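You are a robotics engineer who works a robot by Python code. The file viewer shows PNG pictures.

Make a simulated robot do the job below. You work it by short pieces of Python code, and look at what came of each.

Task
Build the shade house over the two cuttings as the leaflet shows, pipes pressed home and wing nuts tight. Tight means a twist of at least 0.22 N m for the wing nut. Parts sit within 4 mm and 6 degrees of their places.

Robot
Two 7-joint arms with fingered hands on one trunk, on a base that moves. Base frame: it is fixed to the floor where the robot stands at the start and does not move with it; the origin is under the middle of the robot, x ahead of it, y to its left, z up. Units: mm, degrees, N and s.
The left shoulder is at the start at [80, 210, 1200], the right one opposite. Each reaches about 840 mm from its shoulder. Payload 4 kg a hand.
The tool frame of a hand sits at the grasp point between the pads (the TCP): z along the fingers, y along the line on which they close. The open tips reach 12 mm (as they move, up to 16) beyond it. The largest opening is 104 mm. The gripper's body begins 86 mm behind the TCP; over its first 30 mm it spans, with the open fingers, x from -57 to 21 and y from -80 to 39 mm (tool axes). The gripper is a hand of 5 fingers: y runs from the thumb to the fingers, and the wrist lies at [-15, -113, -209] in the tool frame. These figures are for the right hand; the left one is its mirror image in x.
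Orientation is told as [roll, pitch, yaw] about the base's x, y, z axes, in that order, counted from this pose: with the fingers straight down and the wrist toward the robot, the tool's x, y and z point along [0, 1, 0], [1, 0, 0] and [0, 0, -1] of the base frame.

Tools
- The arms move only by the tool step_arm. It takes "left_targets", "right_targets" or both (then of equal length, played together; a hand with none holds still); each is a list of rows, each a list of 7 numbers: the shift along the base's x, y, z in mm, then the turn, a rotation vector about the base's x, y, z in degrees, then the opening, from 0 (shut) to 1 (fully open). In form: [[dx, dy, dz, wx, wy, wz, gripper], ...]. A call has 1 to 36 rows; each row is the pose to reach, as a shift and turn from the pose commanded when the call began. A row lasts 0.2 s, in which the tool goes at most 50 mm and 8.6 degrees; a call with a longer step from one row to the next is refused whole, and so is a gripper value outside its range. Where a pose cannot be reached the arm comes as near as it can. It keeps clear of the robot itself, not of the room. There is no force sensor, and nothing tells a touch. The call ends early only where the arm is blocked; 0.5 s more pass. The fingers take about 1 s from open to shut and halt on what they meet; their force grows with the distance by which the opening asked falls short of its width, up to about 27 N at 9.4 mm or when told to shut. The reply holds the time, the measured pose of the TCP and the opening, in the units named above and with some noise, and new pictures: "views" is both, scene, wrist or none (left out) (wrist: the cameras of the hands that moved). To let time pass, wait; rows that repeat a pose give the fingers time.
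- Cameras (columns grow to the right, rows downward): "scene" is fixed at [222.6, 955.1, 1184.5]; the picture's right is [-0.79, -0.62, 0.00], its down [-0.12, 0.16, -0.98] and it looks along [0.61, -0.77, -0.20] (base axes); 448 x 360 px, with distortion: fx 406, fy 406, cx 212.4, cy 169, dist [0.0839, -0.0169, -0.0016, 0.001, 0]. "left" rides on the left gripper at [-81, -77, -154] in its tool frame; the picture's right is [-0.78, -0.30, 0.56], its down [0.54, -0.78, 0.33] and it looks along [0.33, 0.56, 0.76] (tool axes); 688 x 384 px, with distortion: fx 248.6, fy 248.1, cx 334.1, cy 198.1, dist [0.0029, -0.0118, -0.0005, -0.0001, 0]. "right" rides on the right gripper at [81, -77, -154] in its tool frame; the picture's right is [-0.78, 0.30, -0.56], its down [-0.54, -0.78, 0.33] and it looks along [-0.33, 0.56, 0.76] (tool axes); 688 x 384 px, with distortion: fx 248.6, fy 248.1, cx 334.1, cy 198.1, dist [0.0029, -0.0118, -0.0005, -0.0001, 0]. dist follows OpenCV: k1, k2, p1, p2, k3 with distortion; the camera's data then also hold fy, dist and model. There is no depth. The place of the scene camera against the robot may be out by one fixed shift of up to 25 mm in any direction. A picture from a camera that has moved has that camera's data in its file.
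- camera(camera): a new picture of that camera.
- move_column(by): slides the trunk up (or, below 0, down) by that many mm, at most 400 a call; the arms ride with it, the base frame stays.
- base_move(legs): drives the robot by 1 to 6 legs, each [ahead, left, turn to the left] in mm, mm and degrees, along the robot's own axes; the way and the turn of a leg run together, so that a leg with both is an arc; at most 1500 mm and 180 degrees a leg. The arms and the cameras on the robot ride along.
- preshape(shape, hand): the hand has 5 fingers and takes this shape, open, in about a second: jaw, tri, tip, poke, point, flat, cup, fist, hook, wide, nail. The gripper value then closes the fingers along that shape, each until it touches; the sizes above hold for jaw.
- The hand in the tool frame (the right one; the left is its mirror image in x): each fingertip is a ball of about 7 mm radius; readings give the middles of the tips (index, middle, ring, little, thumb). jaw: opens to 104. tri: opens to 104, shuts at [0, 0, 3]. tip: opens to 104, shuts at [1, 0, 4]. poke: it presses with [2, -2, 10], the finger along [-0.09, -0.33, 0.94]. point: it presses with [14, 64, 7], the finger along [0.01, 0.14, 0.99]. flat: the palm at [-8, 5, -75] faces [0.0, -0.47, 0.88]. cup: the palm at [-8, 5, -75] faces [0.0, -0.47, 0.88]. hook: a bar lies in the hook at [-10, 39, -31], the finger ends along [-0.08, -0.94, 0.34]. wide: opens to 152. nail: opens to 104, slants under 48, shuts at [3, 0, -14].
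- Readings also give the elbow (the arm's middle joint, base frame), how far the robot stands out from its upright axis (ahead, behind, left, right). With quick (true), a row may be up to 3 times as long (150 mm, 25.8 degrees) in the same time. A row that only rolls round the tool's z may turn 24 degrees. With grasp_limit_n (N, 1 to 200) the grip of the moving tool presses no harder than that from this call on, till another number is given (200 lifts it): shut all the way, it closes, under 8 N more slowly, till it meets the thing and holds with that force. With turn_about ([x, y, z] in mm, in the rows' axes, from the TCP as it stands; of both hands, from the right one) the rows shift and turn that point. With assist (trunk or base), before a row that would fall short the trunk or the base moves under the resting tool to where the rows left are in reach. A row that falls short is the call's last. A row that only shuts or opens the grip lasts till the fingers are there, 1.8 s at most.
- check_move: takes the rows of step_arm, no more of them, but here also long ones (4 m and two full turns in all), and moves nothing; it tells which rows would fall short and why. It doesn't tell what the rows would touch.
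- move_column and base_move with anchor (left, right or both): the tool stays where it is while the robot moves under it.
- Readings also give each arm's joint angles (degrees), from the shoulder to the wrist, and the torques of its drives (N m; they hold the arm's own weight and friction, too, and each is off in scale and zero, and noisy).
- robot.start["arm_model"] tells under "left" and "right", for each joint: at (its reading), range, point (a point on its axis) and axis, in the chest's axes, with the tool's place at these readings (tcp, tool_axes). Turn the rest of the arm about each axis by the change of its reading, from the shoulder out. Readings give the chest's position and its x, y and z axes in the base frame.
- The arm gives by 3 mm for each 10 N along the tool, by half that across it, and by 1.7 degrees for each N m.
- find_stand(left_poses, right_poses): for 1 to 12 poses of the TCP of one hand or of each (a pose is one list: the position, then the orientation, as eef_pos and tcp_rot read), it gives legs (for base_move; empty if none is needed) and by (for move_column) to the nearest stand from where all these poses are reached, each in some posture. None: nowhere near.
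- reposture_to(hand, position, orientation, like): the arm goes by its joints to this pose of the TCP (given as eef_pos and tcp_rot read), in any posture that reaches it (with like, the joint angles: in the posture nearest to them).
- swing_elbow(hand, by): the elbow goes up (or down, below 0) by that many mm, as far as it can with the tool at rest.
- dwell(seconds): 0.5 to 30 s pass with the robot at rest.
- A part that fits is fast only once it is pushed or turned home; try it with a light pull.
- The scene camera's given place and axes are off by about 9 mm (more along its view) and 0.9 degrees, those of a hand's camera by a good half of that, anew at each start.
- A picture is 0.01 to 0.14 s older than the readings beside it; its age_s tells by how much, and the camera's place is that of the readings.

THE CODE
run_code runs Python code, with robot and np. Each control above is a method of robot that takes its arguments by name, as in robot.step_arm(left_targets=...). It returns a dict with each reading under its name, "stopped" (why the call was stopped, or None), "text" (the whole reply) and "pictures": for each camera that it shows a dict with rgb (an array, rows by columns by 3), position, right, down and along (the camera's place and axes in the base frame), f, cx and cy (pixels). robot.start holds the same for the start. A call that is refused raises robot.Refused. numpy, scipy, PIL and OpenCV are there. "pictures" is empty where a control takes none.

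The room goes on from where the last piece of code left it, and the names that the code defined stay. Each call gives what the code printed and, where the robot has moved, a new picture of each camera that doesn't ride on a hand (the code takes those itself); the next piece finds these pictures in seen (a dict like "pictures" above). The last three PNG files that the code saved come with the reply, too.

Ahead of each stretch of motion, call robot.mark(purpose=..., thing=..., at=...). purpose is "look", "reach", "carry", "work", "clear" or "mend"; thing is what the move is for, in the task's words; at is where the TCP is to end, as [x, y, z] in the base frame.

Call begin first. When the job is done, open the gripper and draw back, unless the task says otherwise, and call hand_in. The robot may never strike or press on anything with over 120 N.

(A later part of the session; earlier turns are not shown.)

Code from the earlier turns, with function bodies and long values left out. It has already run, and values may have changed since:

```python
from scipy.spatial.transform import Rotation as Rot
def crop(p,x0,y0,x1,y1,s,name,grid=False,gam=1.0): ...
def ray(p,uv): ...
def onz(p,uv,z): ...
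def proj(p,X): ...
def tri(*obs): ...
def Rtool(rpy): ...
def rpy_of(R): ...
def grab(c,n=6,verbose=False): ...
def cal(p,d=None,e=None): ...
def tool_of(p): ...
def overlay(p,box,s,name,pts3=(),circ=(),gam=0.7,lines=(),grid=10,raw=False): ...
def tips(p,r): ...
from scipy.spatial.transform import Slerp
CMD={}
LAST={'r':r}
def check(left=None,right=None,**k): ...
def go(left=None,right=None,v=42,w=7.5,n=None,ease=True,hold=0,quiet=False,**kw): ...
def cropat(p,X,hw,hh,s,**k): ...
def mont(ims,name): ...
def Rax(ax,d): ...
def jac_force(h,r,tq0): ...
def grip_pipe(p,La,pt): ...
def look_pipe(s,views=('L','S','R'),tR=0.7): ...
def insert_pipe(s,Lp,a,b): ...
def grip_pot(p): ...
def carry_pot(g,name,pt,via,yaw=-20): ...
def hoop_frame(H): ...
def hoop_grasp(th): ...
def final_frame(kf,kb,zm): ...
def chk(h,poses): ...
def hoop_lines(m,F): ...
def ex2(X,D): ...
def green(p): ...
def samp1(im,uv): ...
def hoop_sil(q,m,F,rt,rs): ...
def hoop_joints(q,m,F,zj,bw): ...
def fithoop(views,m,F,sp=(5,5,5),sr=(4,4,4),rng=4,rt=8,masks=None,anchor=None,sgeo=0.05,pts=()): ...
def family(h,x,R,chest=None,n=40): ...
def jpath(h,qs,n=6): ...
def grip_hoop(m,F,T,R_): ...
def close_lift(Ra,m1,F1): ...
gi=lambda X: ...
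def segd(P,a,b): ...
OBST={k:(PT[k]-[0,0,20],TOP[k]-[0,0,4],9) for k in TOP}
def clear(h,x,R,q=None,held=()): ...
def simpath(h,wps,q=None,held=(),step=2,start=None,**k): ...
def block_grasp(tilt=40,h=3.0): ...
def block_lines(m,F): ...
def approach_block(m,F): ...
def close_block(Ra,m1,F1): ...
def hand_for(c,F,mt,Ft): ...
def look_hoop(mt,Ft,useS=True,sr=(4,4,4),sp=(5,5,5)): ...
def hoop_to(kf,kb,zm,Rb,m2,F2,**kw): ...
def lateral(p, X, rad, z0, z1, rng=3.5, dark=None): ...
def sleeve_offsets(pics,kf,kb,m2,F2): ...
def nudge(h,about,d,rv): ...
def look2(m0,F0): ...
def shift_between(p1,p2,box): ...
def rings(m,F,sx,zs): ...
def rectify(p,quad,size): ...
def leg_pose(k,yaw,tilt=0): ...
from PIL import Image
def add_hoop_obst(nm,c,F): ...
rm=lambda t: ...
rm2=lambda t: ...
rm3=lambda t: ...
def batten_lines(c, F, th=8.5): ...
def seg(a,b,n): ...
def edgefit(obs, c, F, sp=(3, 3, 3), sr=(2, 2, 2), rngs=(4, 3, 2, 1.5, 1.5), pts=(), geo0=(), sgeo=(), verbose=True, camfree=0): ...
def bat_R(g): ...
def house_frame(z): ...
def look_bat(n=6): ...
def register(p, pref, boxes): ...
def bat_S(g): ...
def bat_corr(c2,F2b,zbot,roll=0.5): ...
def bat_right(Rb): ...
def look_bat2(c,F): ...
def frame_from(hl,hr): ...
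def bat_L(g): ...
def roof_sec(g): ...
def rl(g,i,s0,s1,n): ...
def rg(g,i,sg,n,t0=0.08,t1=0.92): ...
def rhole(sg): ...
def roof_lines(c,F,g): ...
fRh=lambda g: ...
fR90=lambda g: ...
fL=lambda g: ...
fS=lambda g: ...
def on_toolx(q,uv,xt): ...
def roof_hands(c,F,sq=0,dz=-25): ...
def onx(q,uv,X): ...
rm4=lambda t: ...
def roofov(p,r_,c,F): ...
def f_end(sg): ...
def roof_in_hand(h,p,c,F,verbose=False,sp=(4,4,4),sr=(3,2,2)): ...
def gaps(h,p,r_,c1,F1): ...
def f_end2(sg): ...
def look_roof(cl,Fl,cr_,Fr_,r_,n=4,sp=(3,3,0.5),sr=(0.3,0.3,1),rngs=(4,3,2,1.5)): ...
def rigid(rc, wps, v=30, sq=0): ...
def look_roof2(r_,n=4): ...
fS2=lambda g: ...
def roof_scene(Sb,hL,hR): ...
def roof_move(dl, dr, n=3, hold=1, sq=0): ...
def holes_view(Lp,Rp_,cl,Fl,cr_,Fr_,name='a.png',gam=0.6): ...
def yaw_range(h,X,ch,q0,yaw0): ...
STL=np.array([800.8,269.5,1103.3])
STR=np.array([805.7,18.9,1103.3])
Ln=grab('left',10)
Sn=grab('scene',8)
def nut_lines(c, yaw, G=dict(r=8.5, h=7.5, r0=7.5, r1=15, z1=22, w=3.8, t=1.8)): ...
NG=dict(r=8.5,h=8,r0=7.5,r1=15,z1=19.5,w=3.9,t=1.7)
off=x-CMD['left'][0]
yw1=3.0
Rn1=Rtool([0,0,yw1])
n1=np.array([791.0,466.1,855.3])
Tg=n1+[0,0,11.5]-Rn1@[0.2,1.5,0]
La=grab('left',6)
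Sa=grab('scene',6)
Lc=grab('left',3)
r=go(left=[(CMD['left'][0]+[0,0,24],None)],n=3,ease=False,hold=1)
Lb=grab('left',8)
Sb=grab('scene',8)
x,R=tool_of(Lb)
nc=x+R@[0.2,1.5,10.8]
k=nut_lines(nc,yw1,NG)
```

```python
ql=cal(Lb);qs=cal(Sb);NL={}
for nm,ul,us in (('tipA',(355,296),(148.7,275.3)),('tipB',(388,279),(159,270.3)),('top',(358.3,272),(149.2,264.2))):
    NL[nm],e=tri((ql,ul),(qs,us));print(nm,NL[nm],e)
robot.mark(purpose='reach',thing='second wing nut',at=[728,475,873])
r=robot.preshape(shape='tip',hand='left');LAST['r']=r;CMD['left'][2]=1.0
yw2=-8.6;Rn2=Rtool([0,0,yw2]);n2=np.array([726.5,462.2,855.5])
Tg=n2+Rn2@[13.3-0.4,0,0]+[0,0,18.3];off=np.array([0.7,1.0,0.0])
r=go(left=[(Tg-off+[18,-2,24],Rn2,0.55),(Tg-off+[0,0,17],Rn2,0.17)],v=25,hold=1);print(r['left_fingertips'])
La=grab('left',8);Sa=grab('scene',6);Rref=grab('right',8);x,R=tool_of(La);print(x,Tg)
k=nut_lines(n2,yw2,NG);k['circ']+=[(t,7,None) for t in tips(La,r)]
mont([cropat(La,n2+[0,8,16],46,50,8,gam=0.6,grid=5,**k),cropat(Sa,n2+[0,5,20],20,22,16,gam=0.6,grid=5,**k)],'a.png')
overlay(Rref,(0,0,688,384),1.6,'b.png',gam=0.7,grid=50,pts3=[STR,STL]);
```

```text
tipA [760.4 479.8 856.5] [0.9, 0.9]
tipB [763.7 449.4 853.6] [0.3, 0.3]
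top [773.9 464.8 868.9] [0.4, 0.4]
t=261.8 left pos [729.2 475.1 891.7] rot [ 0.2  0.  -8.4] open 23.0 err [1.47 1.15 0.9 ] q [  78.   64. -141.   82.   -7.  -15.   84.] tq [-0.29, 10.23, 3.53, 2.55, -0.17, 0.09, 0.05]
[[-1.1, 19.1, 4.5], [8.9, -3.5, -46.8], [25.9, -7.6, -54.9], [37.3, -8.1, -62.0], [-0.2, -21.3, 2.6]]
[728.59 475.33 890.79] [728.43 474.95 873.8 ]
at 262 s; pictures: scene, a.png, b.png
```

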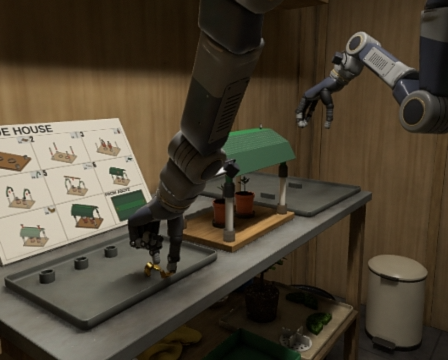

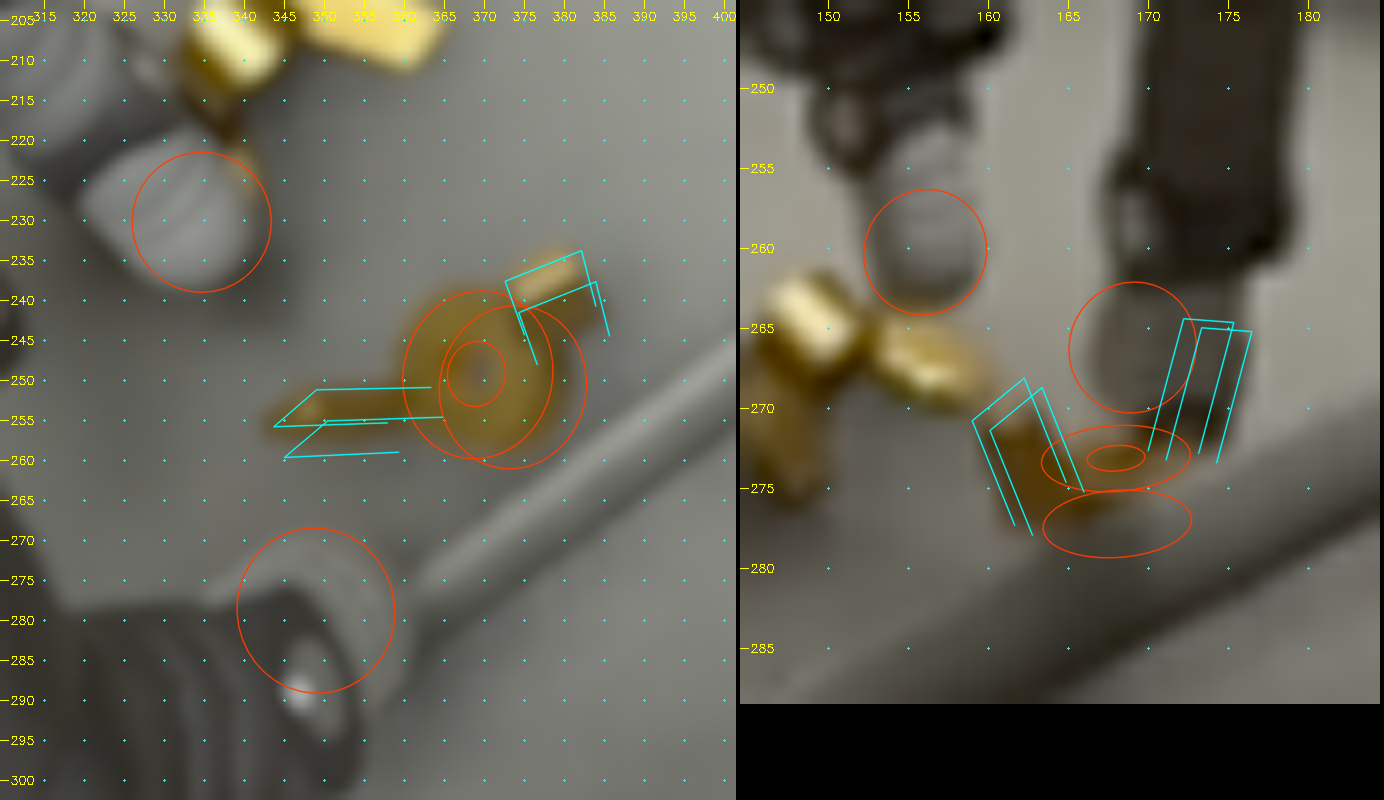

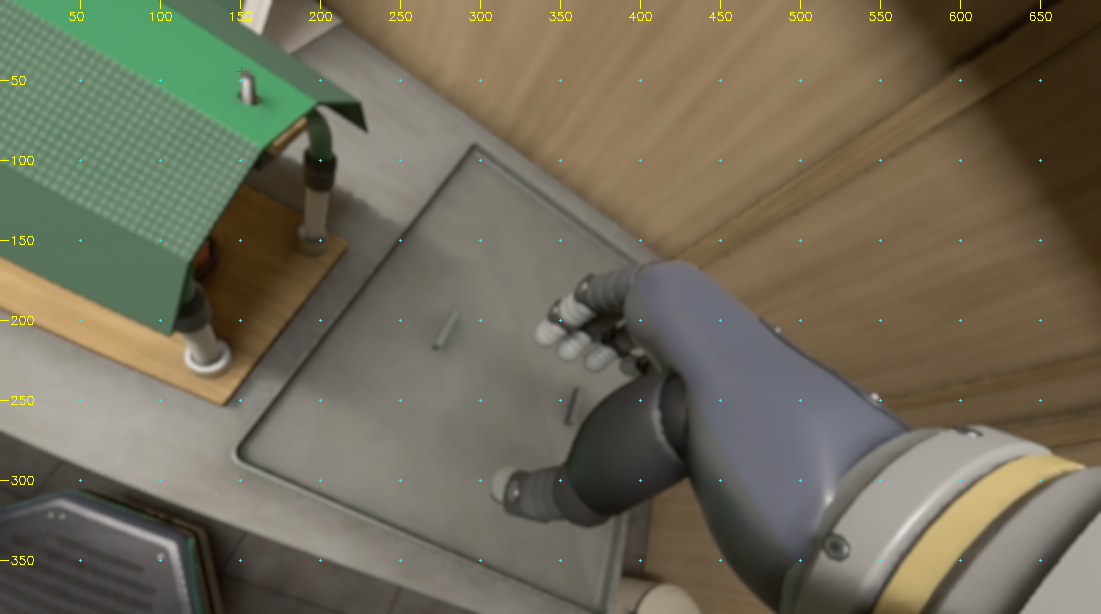

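```python
ql=cal(La);print('rim',[onz(ql,u,868).round(1) for u in ((365,274),(380,262),(400,246))],'hub',onz(ql,(368.3,248.8),863.5),'wing a',onz(ql,(346.3,254.3),875),'wing b',onz(ql,(377.7,237),875))
c=robot.camera(camera='left');print(c.get('left_fingertips'),c.get('left_opening'))
```

```text
rim [array([710.4, 473.9, 868. ]), array([710.9, 458.4, 868. ]), array([711.6, 438.7, 868. ])] hub [727.1  462.53 863.5 ] wing a [729.89 477.11 875.  ] wing b [724.92 447.45 875.  ]
None None
at 262 s; pictures: none, as the robot has not moved
```

```python
ims=[]
for p in (Ln,La,Lb):
    print(cal(p)['position'])
    k=dict(lines=[np.array([[711,500,868],[712,430,868]]),np.array([[715,500,855.5],[716,430,855.5]])])
    ims.append(cropat(p,np.array([715,462,865.]),30,34,7.5,gam=0.7,grid=10,**k))
mont(ims,'a.png')
cropat(Sn,np.array([715,462,865.]),1,1,1)
Image.fromarray(cropat(Sn,np.array([715,462,865.]),24,16,22,gam=0.7,grid=5,**k)).save('b.png')
```

```text
[ 720.49  384.51 1068.83]
[ 646.9   402.14 1046.71]
[ 723.25  377.99 1046.22]
at 262 s; pictures: a.png, b.png
```

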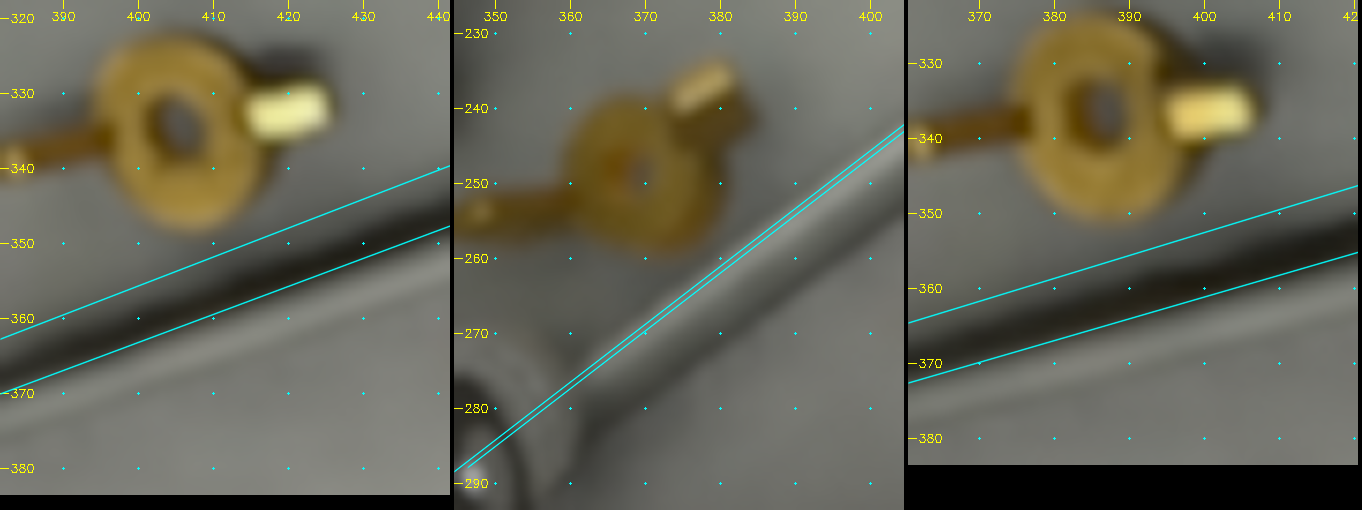

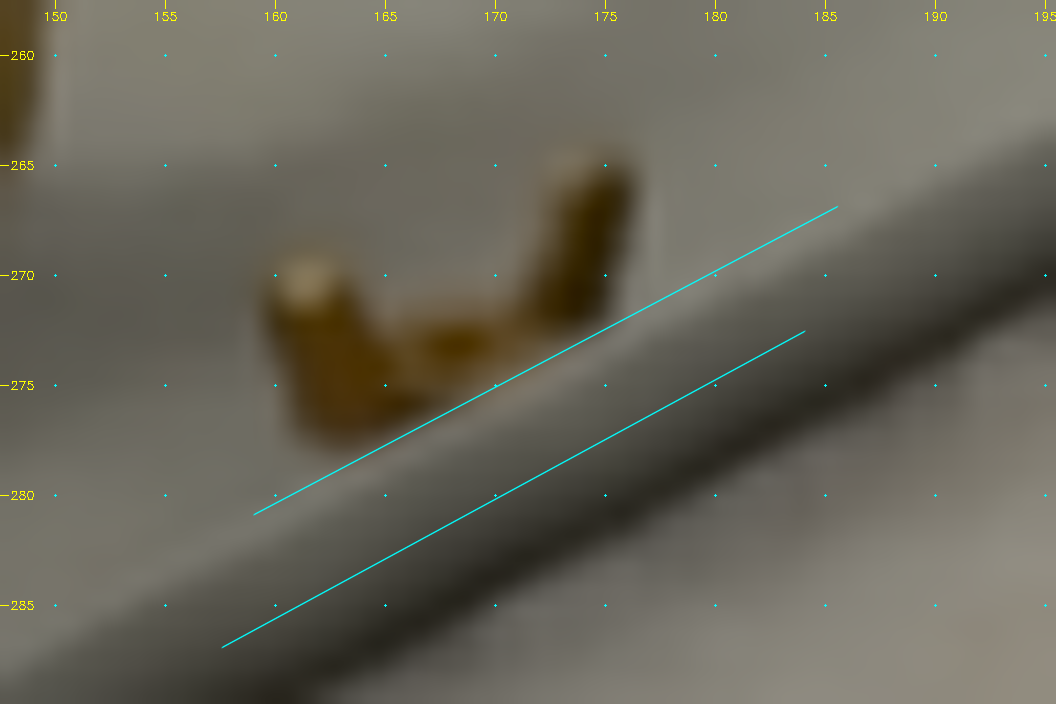

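```python
x,R=tool_of(La);off=x-CMD['left'][0];print(off)
yw2=-9.2;n2=np.array([727.1,462.5,855.5]);Rn2=Rtool([0,-4,yw2])
WP=n2+Rax('z',yw2)@[0,13.3,14.8];Tg=WP-Rn2@[-0.6,-0.7,3.5]
r=go(left=[(Tg-off+[0,0,12],Rn2,0.09)],n=2,ease=False,hold=2);print(r['left_fingertips'])
La=grab('left',6);Sa=grab('scene',6);x,R=tool_of(La);print(x,Tg,np.array(tips(La,r))[[0,4]].mean(0),WP)
ql=cal(La)
k=nut_lines(n2,yw2,NG);k['circ']+=[(t,7,None) for t in np.array(tips(La,r))[[0,4]]]
mont([cropat(La,n2+[0,8,16],36,40,10,gam=0.6,grid=5,**k),cropat(Sa,n2+[0,5,20],20,22,16,gam=0.6,grid=5,**k)],'a.png')
```

```text
[ 0.86  1.37 -0.01]
t=263.0 left pos [729.5 476.  886.1] rot [-0.1 -3.9 -9. ] open 9.3 err [0.59 1.23 0.25] q [  85.   59. -138.   80.  -14.  -11.   81.] tq [0.24, 9.23, 3.31, 3.26, -0.19, 0.15, 0.04]
[[-1.4, 11.1, 4.0], [8.4, -2.8, -46.9], [25.9, -7.6, -54.9], [36.2, -7.4, -61.7], [-0.6, -13.3, 2.5]]
[728.63 476.04 886.32] [729.77 476.15 873.84] [727.6  475.18 883.01] [729.23 475.63 870.3 ]
at 263 s; pictures: scene, a.png
```

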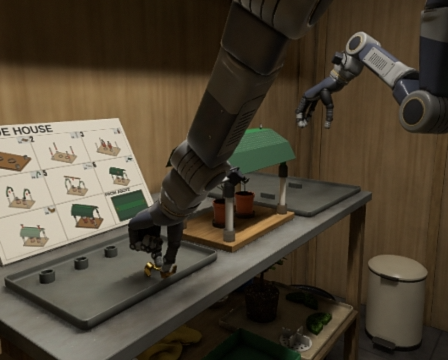

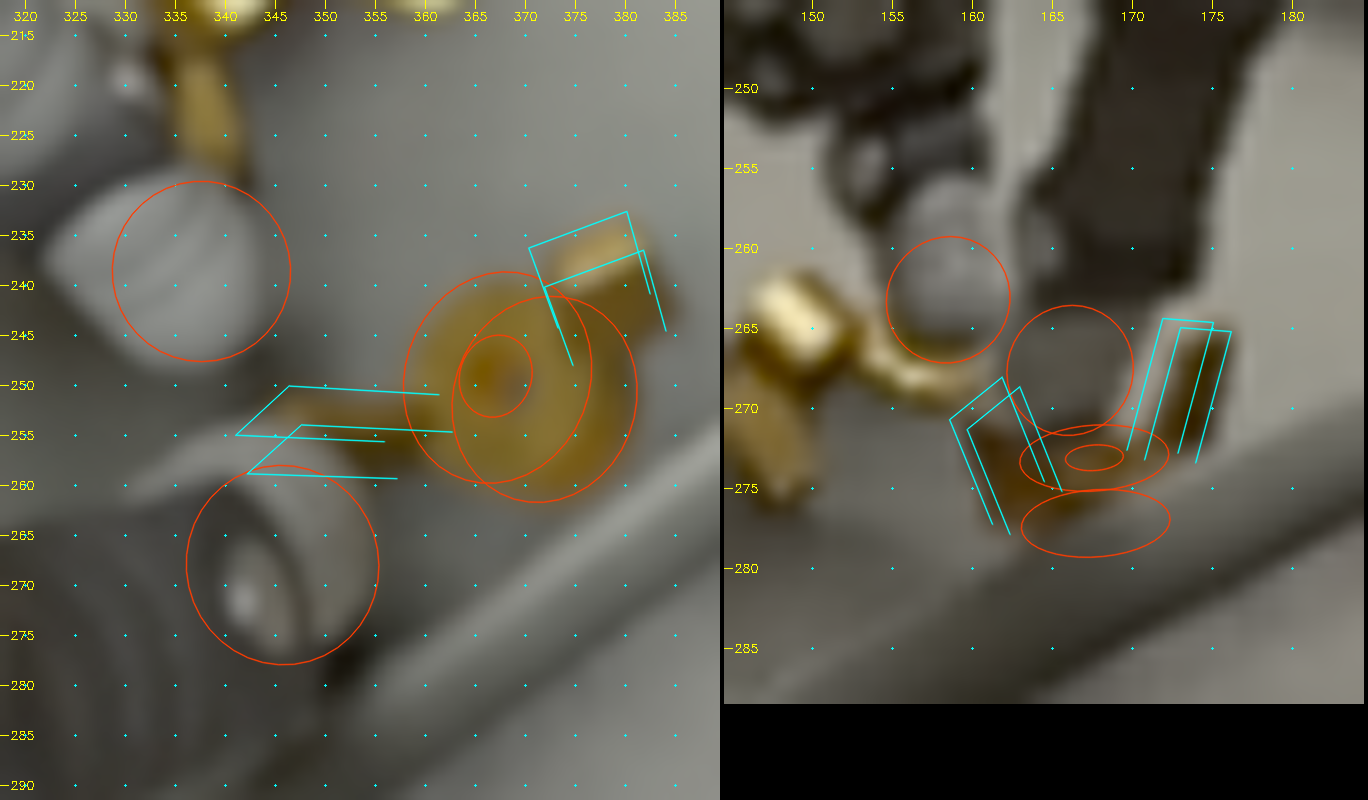

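```python
r=go(left=[(CMD['left'][0]+[0.8,-0.9,-12.5],None,0.09)],n=3,hold=1);print(r['left_fingertips'])
Lc0=grab('left',3)
r=go(left=[(None,None,0.0)],n=1,ease=False,hold=1,grasp_limit_n=14);print(r['left_fingertips'])
Lc=grab('left',3)
mont([crop(Lc0,315,215,385,290,9,None,gam=0.55,grid=5),crop(Lc,315,215,385,290,9,None,gam=0.55,grid=5)],'a.png')
Sc=grab('scene',4);Image.fromarray(cropat(Sc,n2+[0,5,14],20,18,18,gam=0.6,grid=5)).save('b.png')
```

```text
t=264.2 left pos [730.  475.6 873.6] rot [-0.2 -3.9 -9. ] open 7.7 err [0.29 1.73 0.25] q [  85.   56. -138.   77.  -15.  -10.   80.] tq [0.06, 9.04, 2.54, 2.89, -0.12, 0.01, -0.01]
[[-0.5, 11.6, 4.0], [8.4, -2.8, -46.9], [25.9, -7.6, -54.9], [35.1, -8.0, -60.9], [-0.3, -11.0, 3.1]]
t=265.3 left pos [730.8 476.7 874.5] rot [-0.1 -3.9 -8.9] open 0.0 err [1.09 2.83 1.15] q [  85.   56. -138.   77.  -15.  -10.   80.] tq [-0.11, 8.3, 3.21, 3.22, -0.12, 0.23, -0.01]
[[-4.3, 5.9, 3.8], [8.8, -2.9, -50.6], [25.1, -7.1, -59.0], [36.3, -8.4, -65.1], [0.0, -5.7, 2.5]]
at 265 s; pictures: scene, a.png, b.png
```

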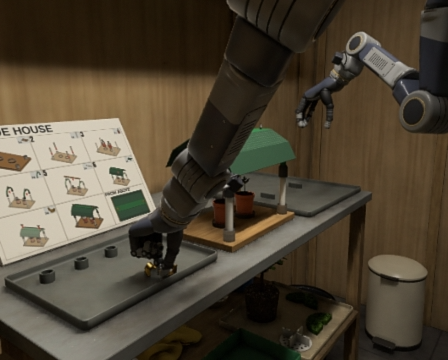

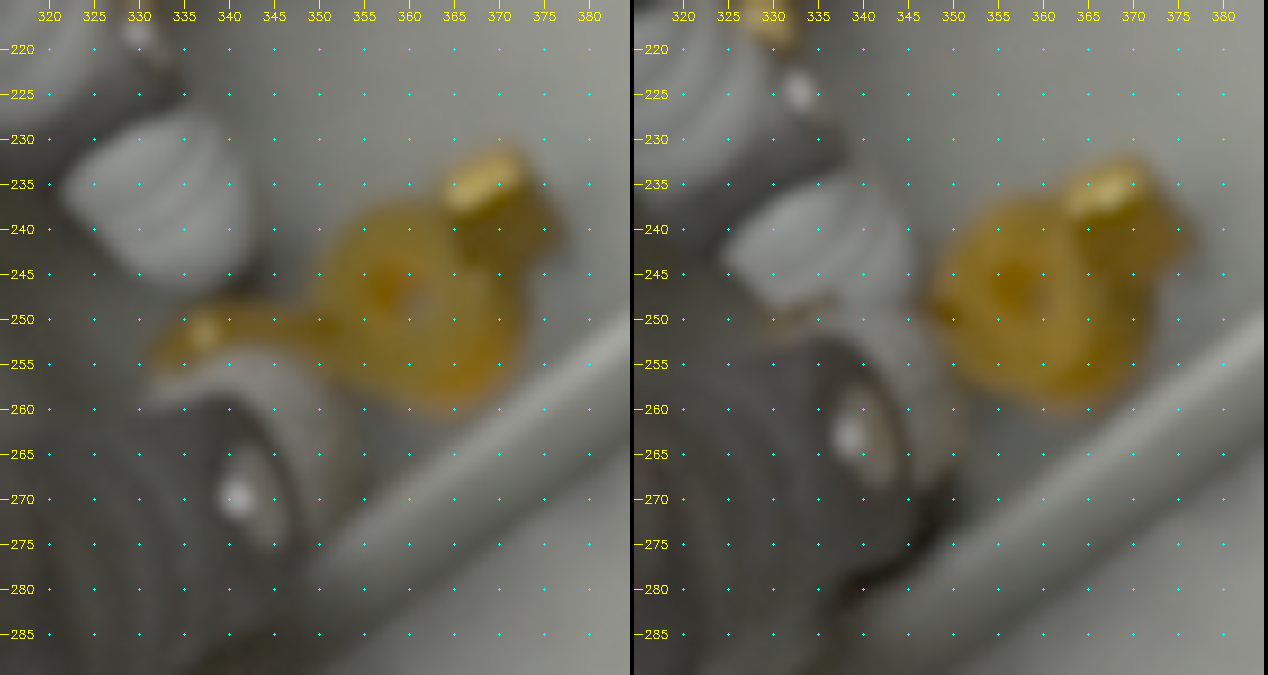

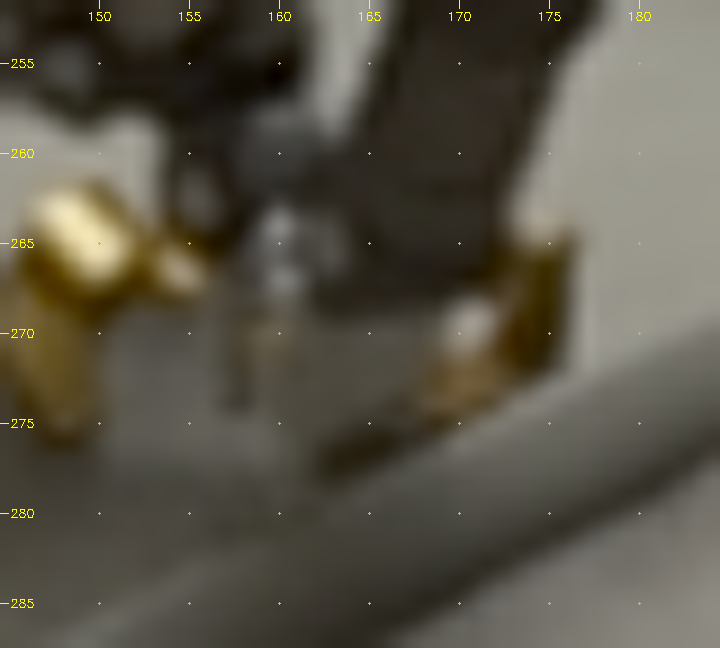

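```python
robot.mark(purpose='carry',thing='second wing nut',at=[806,19,1122])
r=go(left=[(CMD['left'][0]+[0,0,28],None)],n=4,ease=False,hold=1);print(r['left_fingertips'])
Lb2=grab('left',8);Sb2=grab('scene',8);x,R=tool_of(Lb2)
nc=n2+[0,0,28.5]
k=nut_lines(nc,yw2,NG)
mont([crop(Lb2,315,215,385,290,10,None,gam=0.55,grid=5),cropat(Sb2,nc+[0,5,12],18,18,20,gam=0.55,grid=5,**k)],'a.png')
print(shift_between(Lc,Lb2,(348,228,378,262)))
```

```text
t=266.6 left pos [731.2 474.8 900.9] rot [-0.1 -3.9 -8.9] open 0.0 err [ 1.49  0.93 -0.45] q [  84.   62. -139.   83.  -12.  -13.   81.] tq [-0.38, 8.54, 3.63, 2.83, -0.16, 0.3, 0.09]
[[-1.5, 6.0, 4.1], [8.7, -2.1, -58.9], [24.0, -4.7, -65.5], [37.1, -6.3, -70.4], [1.2, -6.2, 3.4]]
[1.059999942779541, 3.5199999809265137]
at 267 s; pictures: scene, a.png
```

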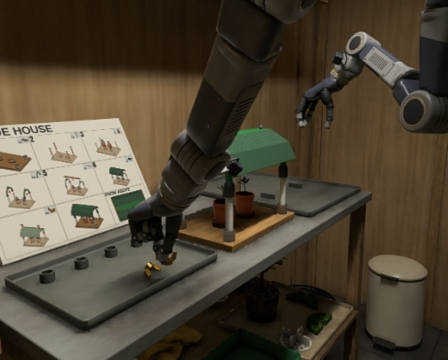

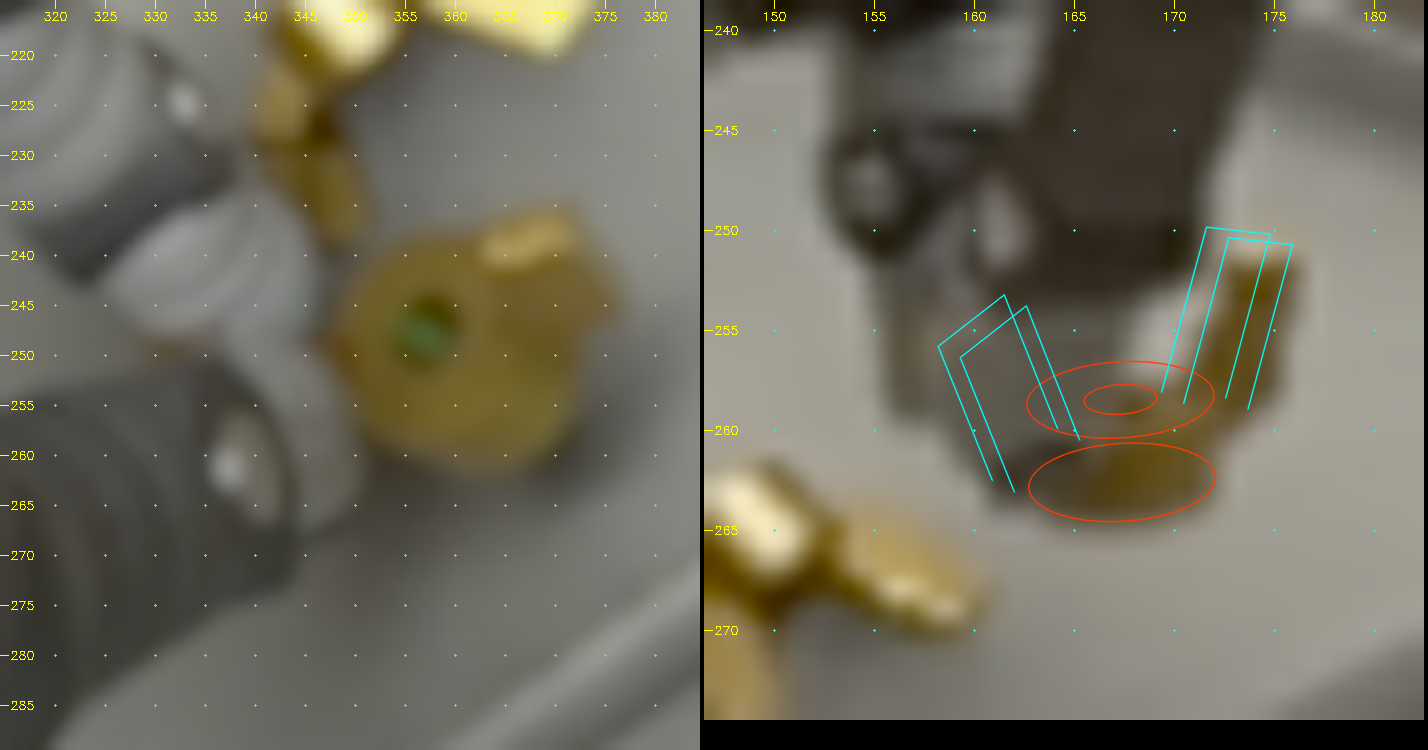

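```python
xg,Rg_=tool_of(Lc);hg=onz(cal(Lc),(357,247),863.5);ht=Rg_.T@(hg-xg);print('hub top in tool at grasp',ht)
x,R=tool_of(Lb2);o,d=ray(cal(Lb2),(357.2,247.5));o=R.T@(o-x);d=R.T@d;ht2=o+d*(ht[2]-o[2])/d[2];print(ht2)
print('wing top',tri((cal(Lb2),(367.3,238.8)),(cal(Sb2),(174.3,250.8))),'hub top',x+R@ht2)
nut_t=ht2+Rg_.T@[0,0,-8];nut_R=Rg_.T@Rax('z',yw2)   # underside centre and axes of the nut in the tool
def hand_for_nut(P,yaw): R=Rax('z',yaw)@nut_R.T;return np.array(P)-R@nut_t,R
Th,Rh_=hand_for_nut(STR+[0,0,12],50);print(Th,rpy_of(Rh_))
sl5=Slerp([0,1],Rot.from_matrix([CMD['left'][1],Rh_]));rm5=lambda t:sl5(t).as_matrix()
WNc=[([735,462,1010],rm5(0.05)),([755,385,1135],rm5(0.25)),([780,240,1165],rm5(0.55)),([793,90,1160],rm5(0.9)),(Th+[0,8,12],Rh_),(Th,Rh_)]
OBST['stL']=(STL-[0,0,10],STL,4)
q=simpath('left',WNc,held=[(nut_t,12)]);check(left=WNc)
```

```text
hub top in tool at grasp [-11.43  -0.32  10.56]
[-11.43  -0.75  10.56]
wing top (array([721.3, 449.4, 903.7]), [0.3, 0.3]) hub top [728.5  463.96 889.49]
[ 796.93   26.26 1133.87] [-0.11 -3.77 50.27]
0 [730. 473. 926.] [  84.   65. -139.   88.   -9.  -15.   82.] 0 elbow [ 423.  631. 1330.] clear 27 held table
2 [ 734.  463. 1003.] [  81.   79. -138.  103.    1.  -23.   84.] 0 elbow [ 439.  647. 1398.] clear 105 held table
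4 [ 743.  434. 1081.] [  75.   90. -132.  116.   14.  -36.   88.] 0 elbow [ 465.  646. 1453.] clear 121 held roof60
6 [ 755.  384. 1136.] [  65.   94. -121.  124.   27.  -54.   94.] 0 elbow [ 516.  629. 1474.] clear 81 held batten
8 [ 769.  313. 1157.] [  45.   91. -112.  122.   37.  -78.  106.] 0 elbow [ 604.  576. 1455.] clear 40 held stL
10 [ 781.  232. 1165.] [  23.   87. -105.  110.   45.  -95.  117.] 0 elbow [ 674.  485. 1433.] clear 41 held batten
12 [ 788.  153. 1163.] [   3.   84. -100.   93.   51. -105.  125.] 0 elbow [ 702.  387. 1414.] clear 38 held batten
14 [ 794.   74. 1158.] [ -16.   82.  -96.   70.   54. -109.  130.] 0 elbow [ 697.  291. 1403.] clear 33 held batten
15 [ 797.   37. 1147.] [ -25.   81.  -95.   56.   55. -108.  130.] 0 elbow [ 682.  245. 1396.] clear 12 held hAstud
16 [ 797.   26. 1134.] [ -28.   80.  -96.   52.   54. -106.  129.] 0 elbow [ 676.  233. 1389.] clear -3 held hAstud
17 rows: every row is in reach
left fingertips at the last pose, as now bent (base frame): [[803.0, 32.0, 1131.0], [788.0, 29.0, 1193.0], [773.0, 37.0, 1199.0], [763.0, 43.0, 1204.0], [794.0, 24.0, 1131.0]]
at 267 s; pictures: scene
```

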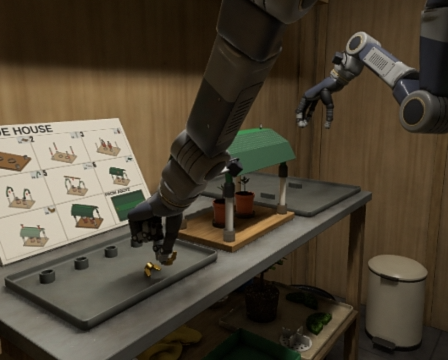

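```python
r=go(left=WNc,hold=1);print(r['left_fingertips'])
def look_nut(ST,n=8,hw=30,lines=True,right=True):
    Lq=grab('left',n);Sq=grab('scene',n);Rq=grab('right',n) if right else None;x,R=tool_of(Lq)
    c=x+R@nut_t;Fn=R@nut_R;print('nut underside by left pose',c,'up',Fn[:,2].round(3).tolist())
    L=nut_lines(np.zeros(3),0,NG);k=dict(lines=[c+l@Fn.T for l in L['lines']],circ=[(c+Fn@cc,rr,Fn[:,2]) for cc,rr in L['circ']]+[(ST,2.2)]) if lines else {}
    ims=[cropat(Lq,c+[0,0,6],hw,hw,300/hw,gam=0.6,grid=5,**k),cropat(Sq,c+[0,0,0],12,14,21,gam=0.6,grid=5,**k)]
    mont(ims,'a.png')
    if right: Image.fromarray(cropat(Rq,c,36,36,13,gam=0.7,grid=5)).save('b.png')
    return Lq,Sq,Rq,c,Fn
Lq,Sq,Rq,cn,Fn=look_nut(STR)
```

```text
t=270.5 left pos [ 798.9   26.7 1134.5] rot [-0.1 -3.8 50.2] open 0.0 err [1.97 0.44 0.63] q [ -28.   82. -100.   53.   59. -105.  131.] tq [-0.43, 15.45, 3.35, -0.33, -0.73, -0.49, 0.06]
[[-1.5, 6.0, 4.1], [8.7, -2.1, -58.9], [24.3, -3.8, -65.2], [36.7, -5.4, -69.8], [0.2, -5.5, 2.9]]
nut underside by left pose [ 807.9    19.58 1115.96] up [0.001, -0.002, 1.0]
at 270 s; pictures: scene, a.png, b.png
```

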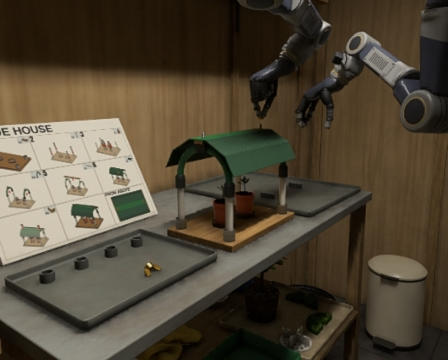

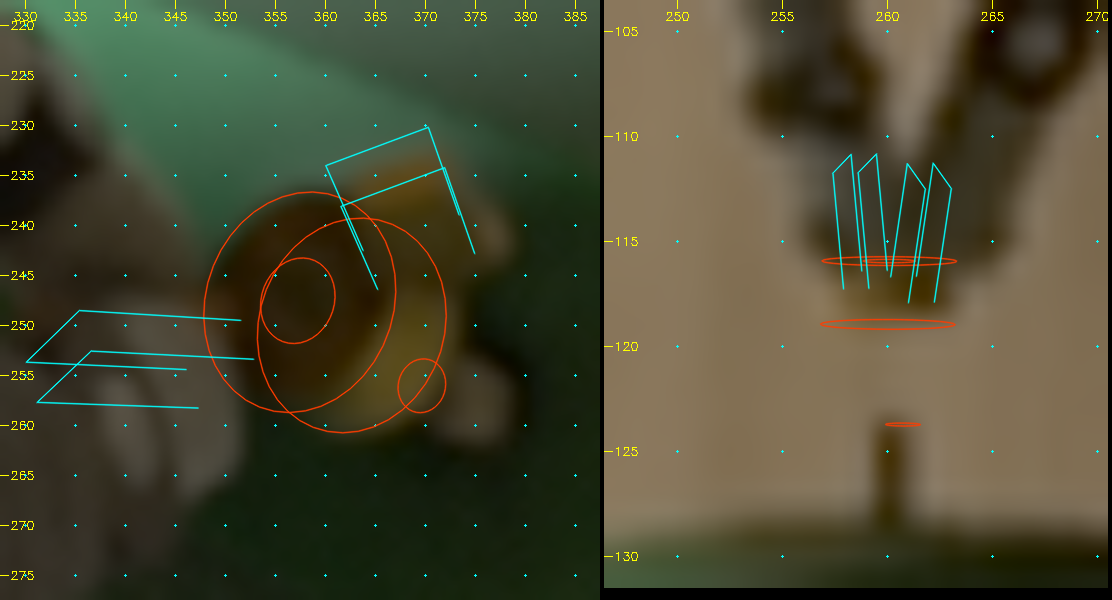

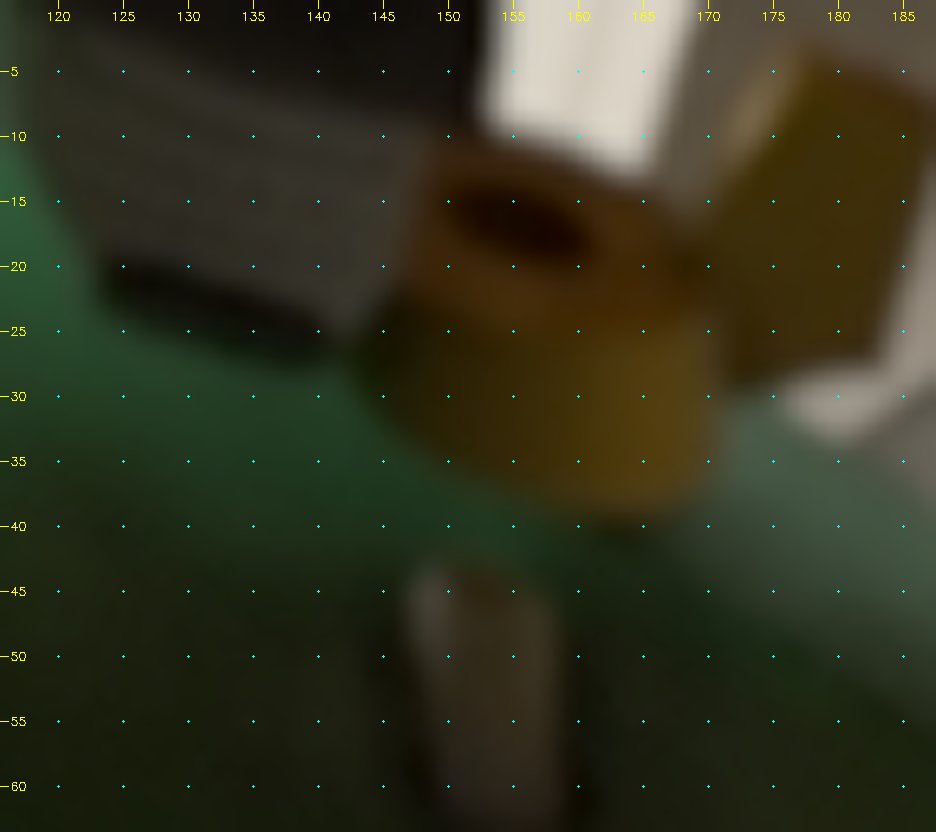

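```python
def enh(p,box,s,name=None,lo=None,hi=None,gam=0.7,**k):
    x0,y0,x1,y1=[int(v) for v in box];x0=max(0,x0);y0=max(0,y0);a=p['avg'][y0:y1,x0:x1]
    lo=np.percentile(a,0.5) if lo is None else lo;hi=np.percentile(a,88) if hi is None else hi
    q=dict(p);q['avg']=np.clip((p['avg']-lo)/(hi-lo),0,1)*255;return overlay(q,box,s,name,gam=gam,grid=5,**k)
Lq=grab('left',20);Rq=grab('right',16);Sq=grab('scene',12)
qr=cal(Rq);ql=cal(Lq);qs=cal(Sq)
print('nut hole',tri((qr,(155.3,16.8)),(ql,(357.2,247.5))),'wing',tri((qr,(181,3.5)),(ql,(367,236))))
st=onz(qr,(152.3,44.5),1103.3);print('stud by right',st)
enh(Lq,(335,222,390,272),16,'a.png',circ=[(STR,2.2),(STR-[0,0,13],4.1)]);
enh(Rq,(125,0,195,70),13,'b.png',lines=[np.array([st-[0,0,13],st+[0,0,30]])],circ=[(st+[0,0,12.5],8.5),(st+[0,0,20.5],8.5),(st+[0,0,20.5],3.3),(st,2.2)]);
```

```text
nut hole (array([ 808. ,   17.4, 1126.5]), [0.4, 0.4]) wing (array([ 818.3,    6.6, 1138.6]), [0.1, 0.1])
stud by right [ 807.28   20.26 1103.3 ]
at 270 s; pictures: a.png, b.png
```

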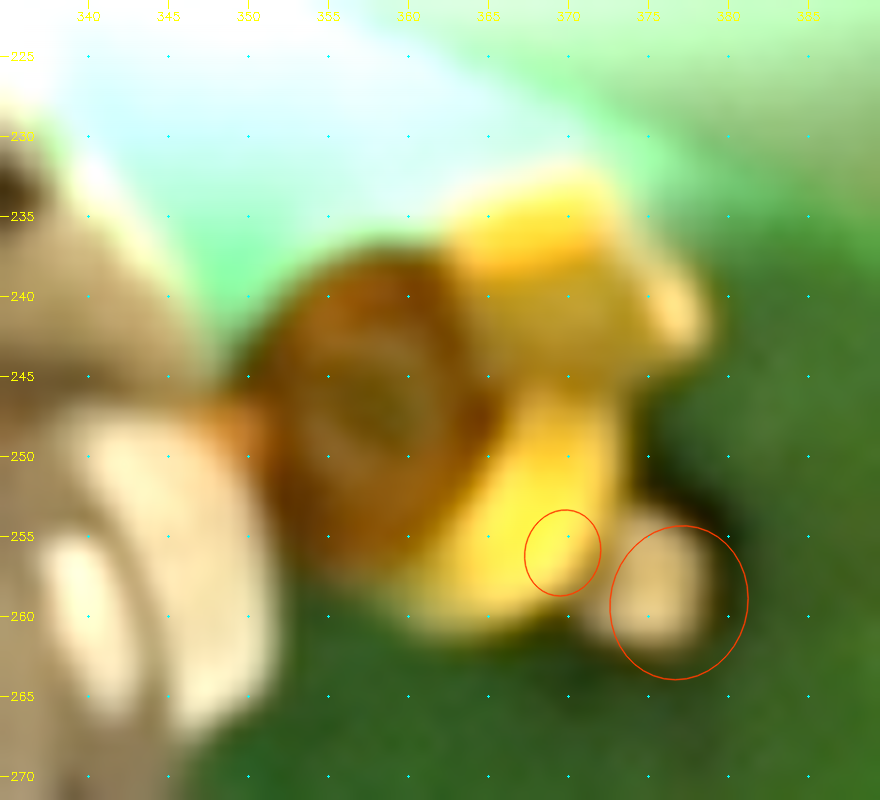

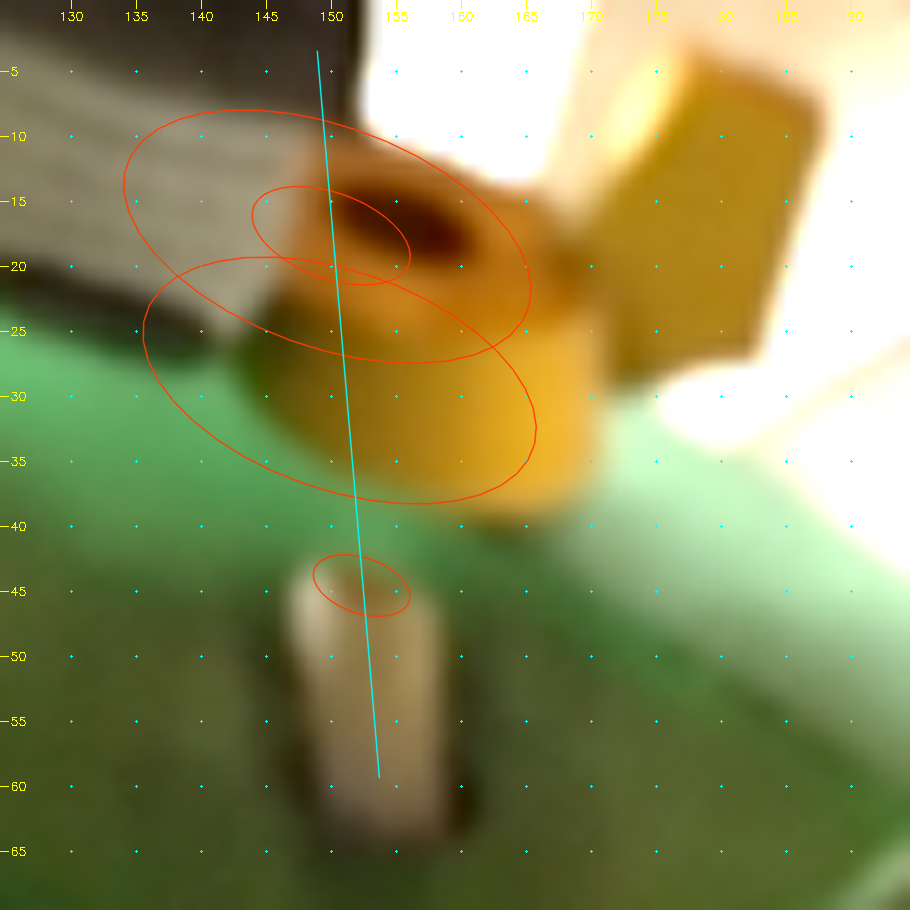

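```python
r=go(left=[(CMD['left'][0]+[-1.8,2.2,-10],None)],n=3,hold=1);print(r['left_fingertips'])
Lq=grab('left',12);Rq=grab('right',12);Sq=grab('scene',12)
qr=cal(Rq);st=onz(qr,(152.3,44.5),1103.3)
mont([enh(Lq,(335,222,390,272),12,None),enh(Sq,(250,108,271,134),23,None,hi=150)],'a.png')
enh(Rq,(125,5,195,70),13,'b.png',lines=[np.array([st-[0,0,13],st+[0,0,30]])],circ=[(st+[0,0,3],8.5),(st+[0,0,11],8.5),(st+[0,0,11],3.3)]);
```

```text
t=272.1 left pos [ 796.1   30.4 1124.4] rot [-0.2 -4.  50.3] open 0.0 err [0.97 1.94 0.53] q [ -27.   81. -101.   54.   59. -104.  132.] tq [0.13, 15.24, 2.99, 0.26, -0.69, -0.61, 0.04]
[[-1.5, 6.0, 4.1], [8.7, -2.1, -58.9], [24.3, -3.8, -65.2], [36.7, -5.4, -69.8], [0.2, -5.5, 2.9]]
at 272 s; pictures: scene, a.png, b.png
```

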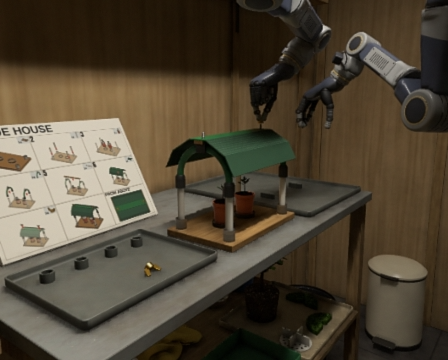

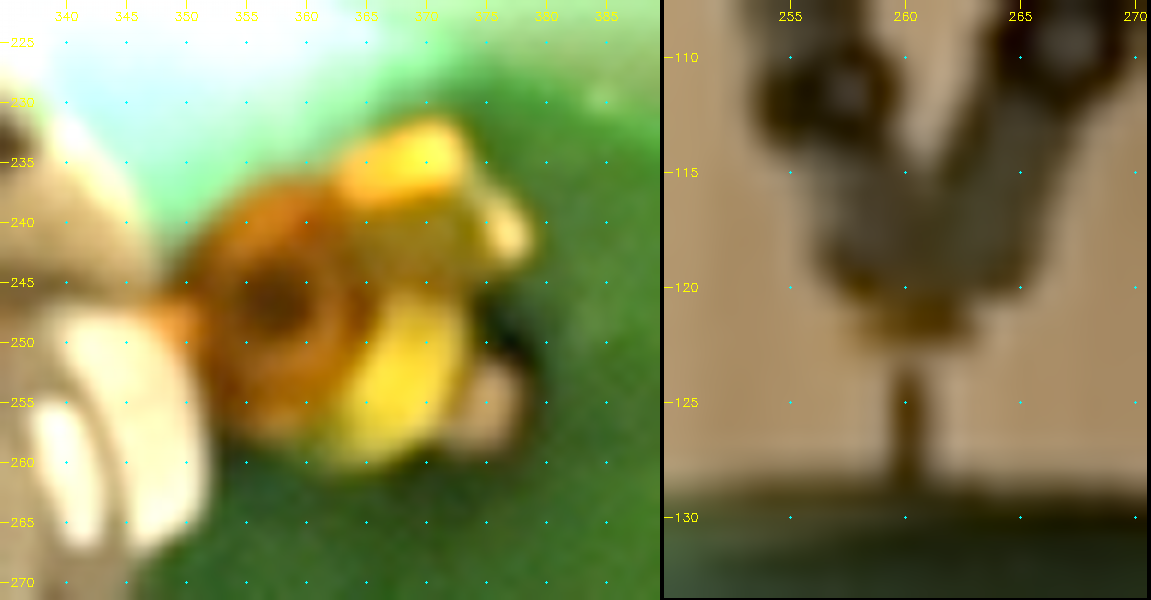

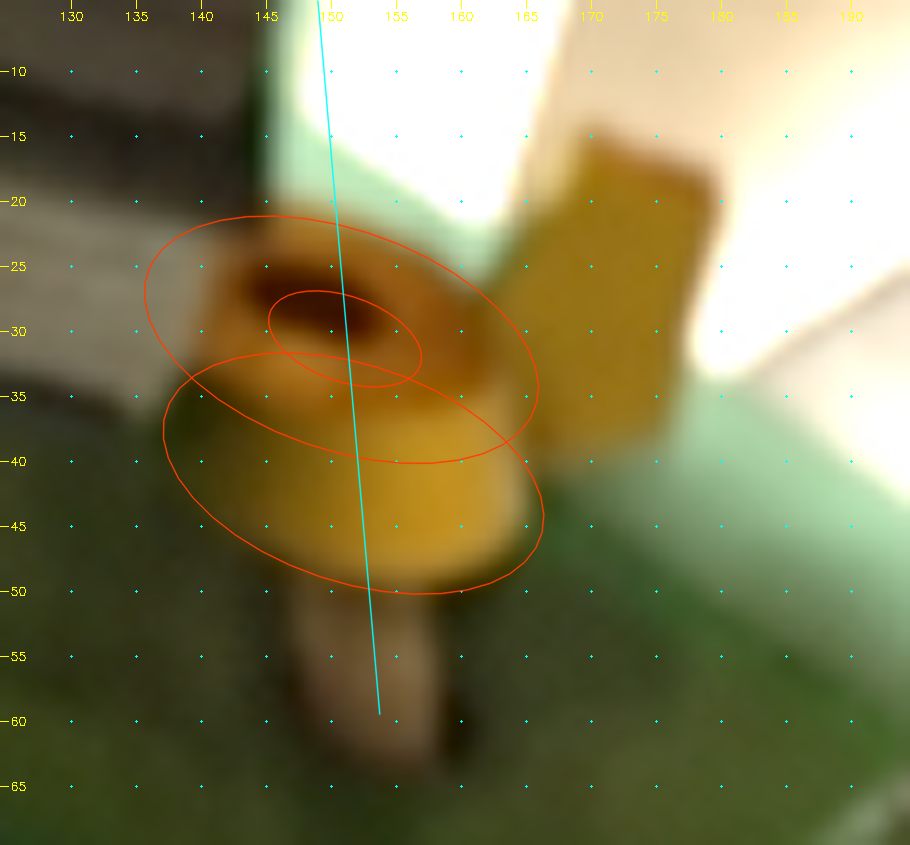

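```python
tq0=np.array(r['left_joint torques']);Lprev=Lq
r=go(left=[(CMD['left'][0]+[0.3,-0.4,-5],None)],n=3,hold=1);print(r['left_fingertips'],jac_force('left',r,tq0))
def nutviews(ST,st,dz=0,n=10):
    Lq=grab('left',n);Rq=grab('right',n);Sq=grab('scene',n);u=proj(cal(Sq),ST);v=proj(cal(Rq),st)
    mont([enh(Lq,(330,220,390,275),11,None),enh(Sq,(u[0]-11,u[1]-16,u[0]+11,u[1]+10),23,None,hi=150)],'a.png')
    enh(Rq,(v[0]-40,v[1]-38,v[0]+42,v[1]+28),12,'b.png',lines=[np.array([st-[0,0,13],st+[0,0,30]])],circ=[(st+[0,0,dz],8.5)])
    return Lq,Rq,Sq
Lq,Rq,Sq=nutviews(STR,st,-2.5)
print(shift_between(Lprev,Lq,(350,230,375,258)))
```

```text
t=273.3 left pos [ 797.9   30.4 1118.6] rot [-0.1 -3.9 50.1] open 0.0 err [ 2.47  2.34 -0.27] q [ -27.   80. -101.   53.   58. -103.  132.] tq [0.52, 14.34, 2.75, 0.42, -0.75, -0.44, 0.11]
[[-1.5, 6.0, 4.1], [8.7, -2.1, -58.9], [24.3, -3.8, -65.2], [36.7, -5.4, -69.8], [0.2, -5.5, 2.9]] [ 0.46  0.25 -1.95]
[-0.8100000023841858, -0.07000000029802322]
at 273 s; pictures: scene, a.png, b.png
```

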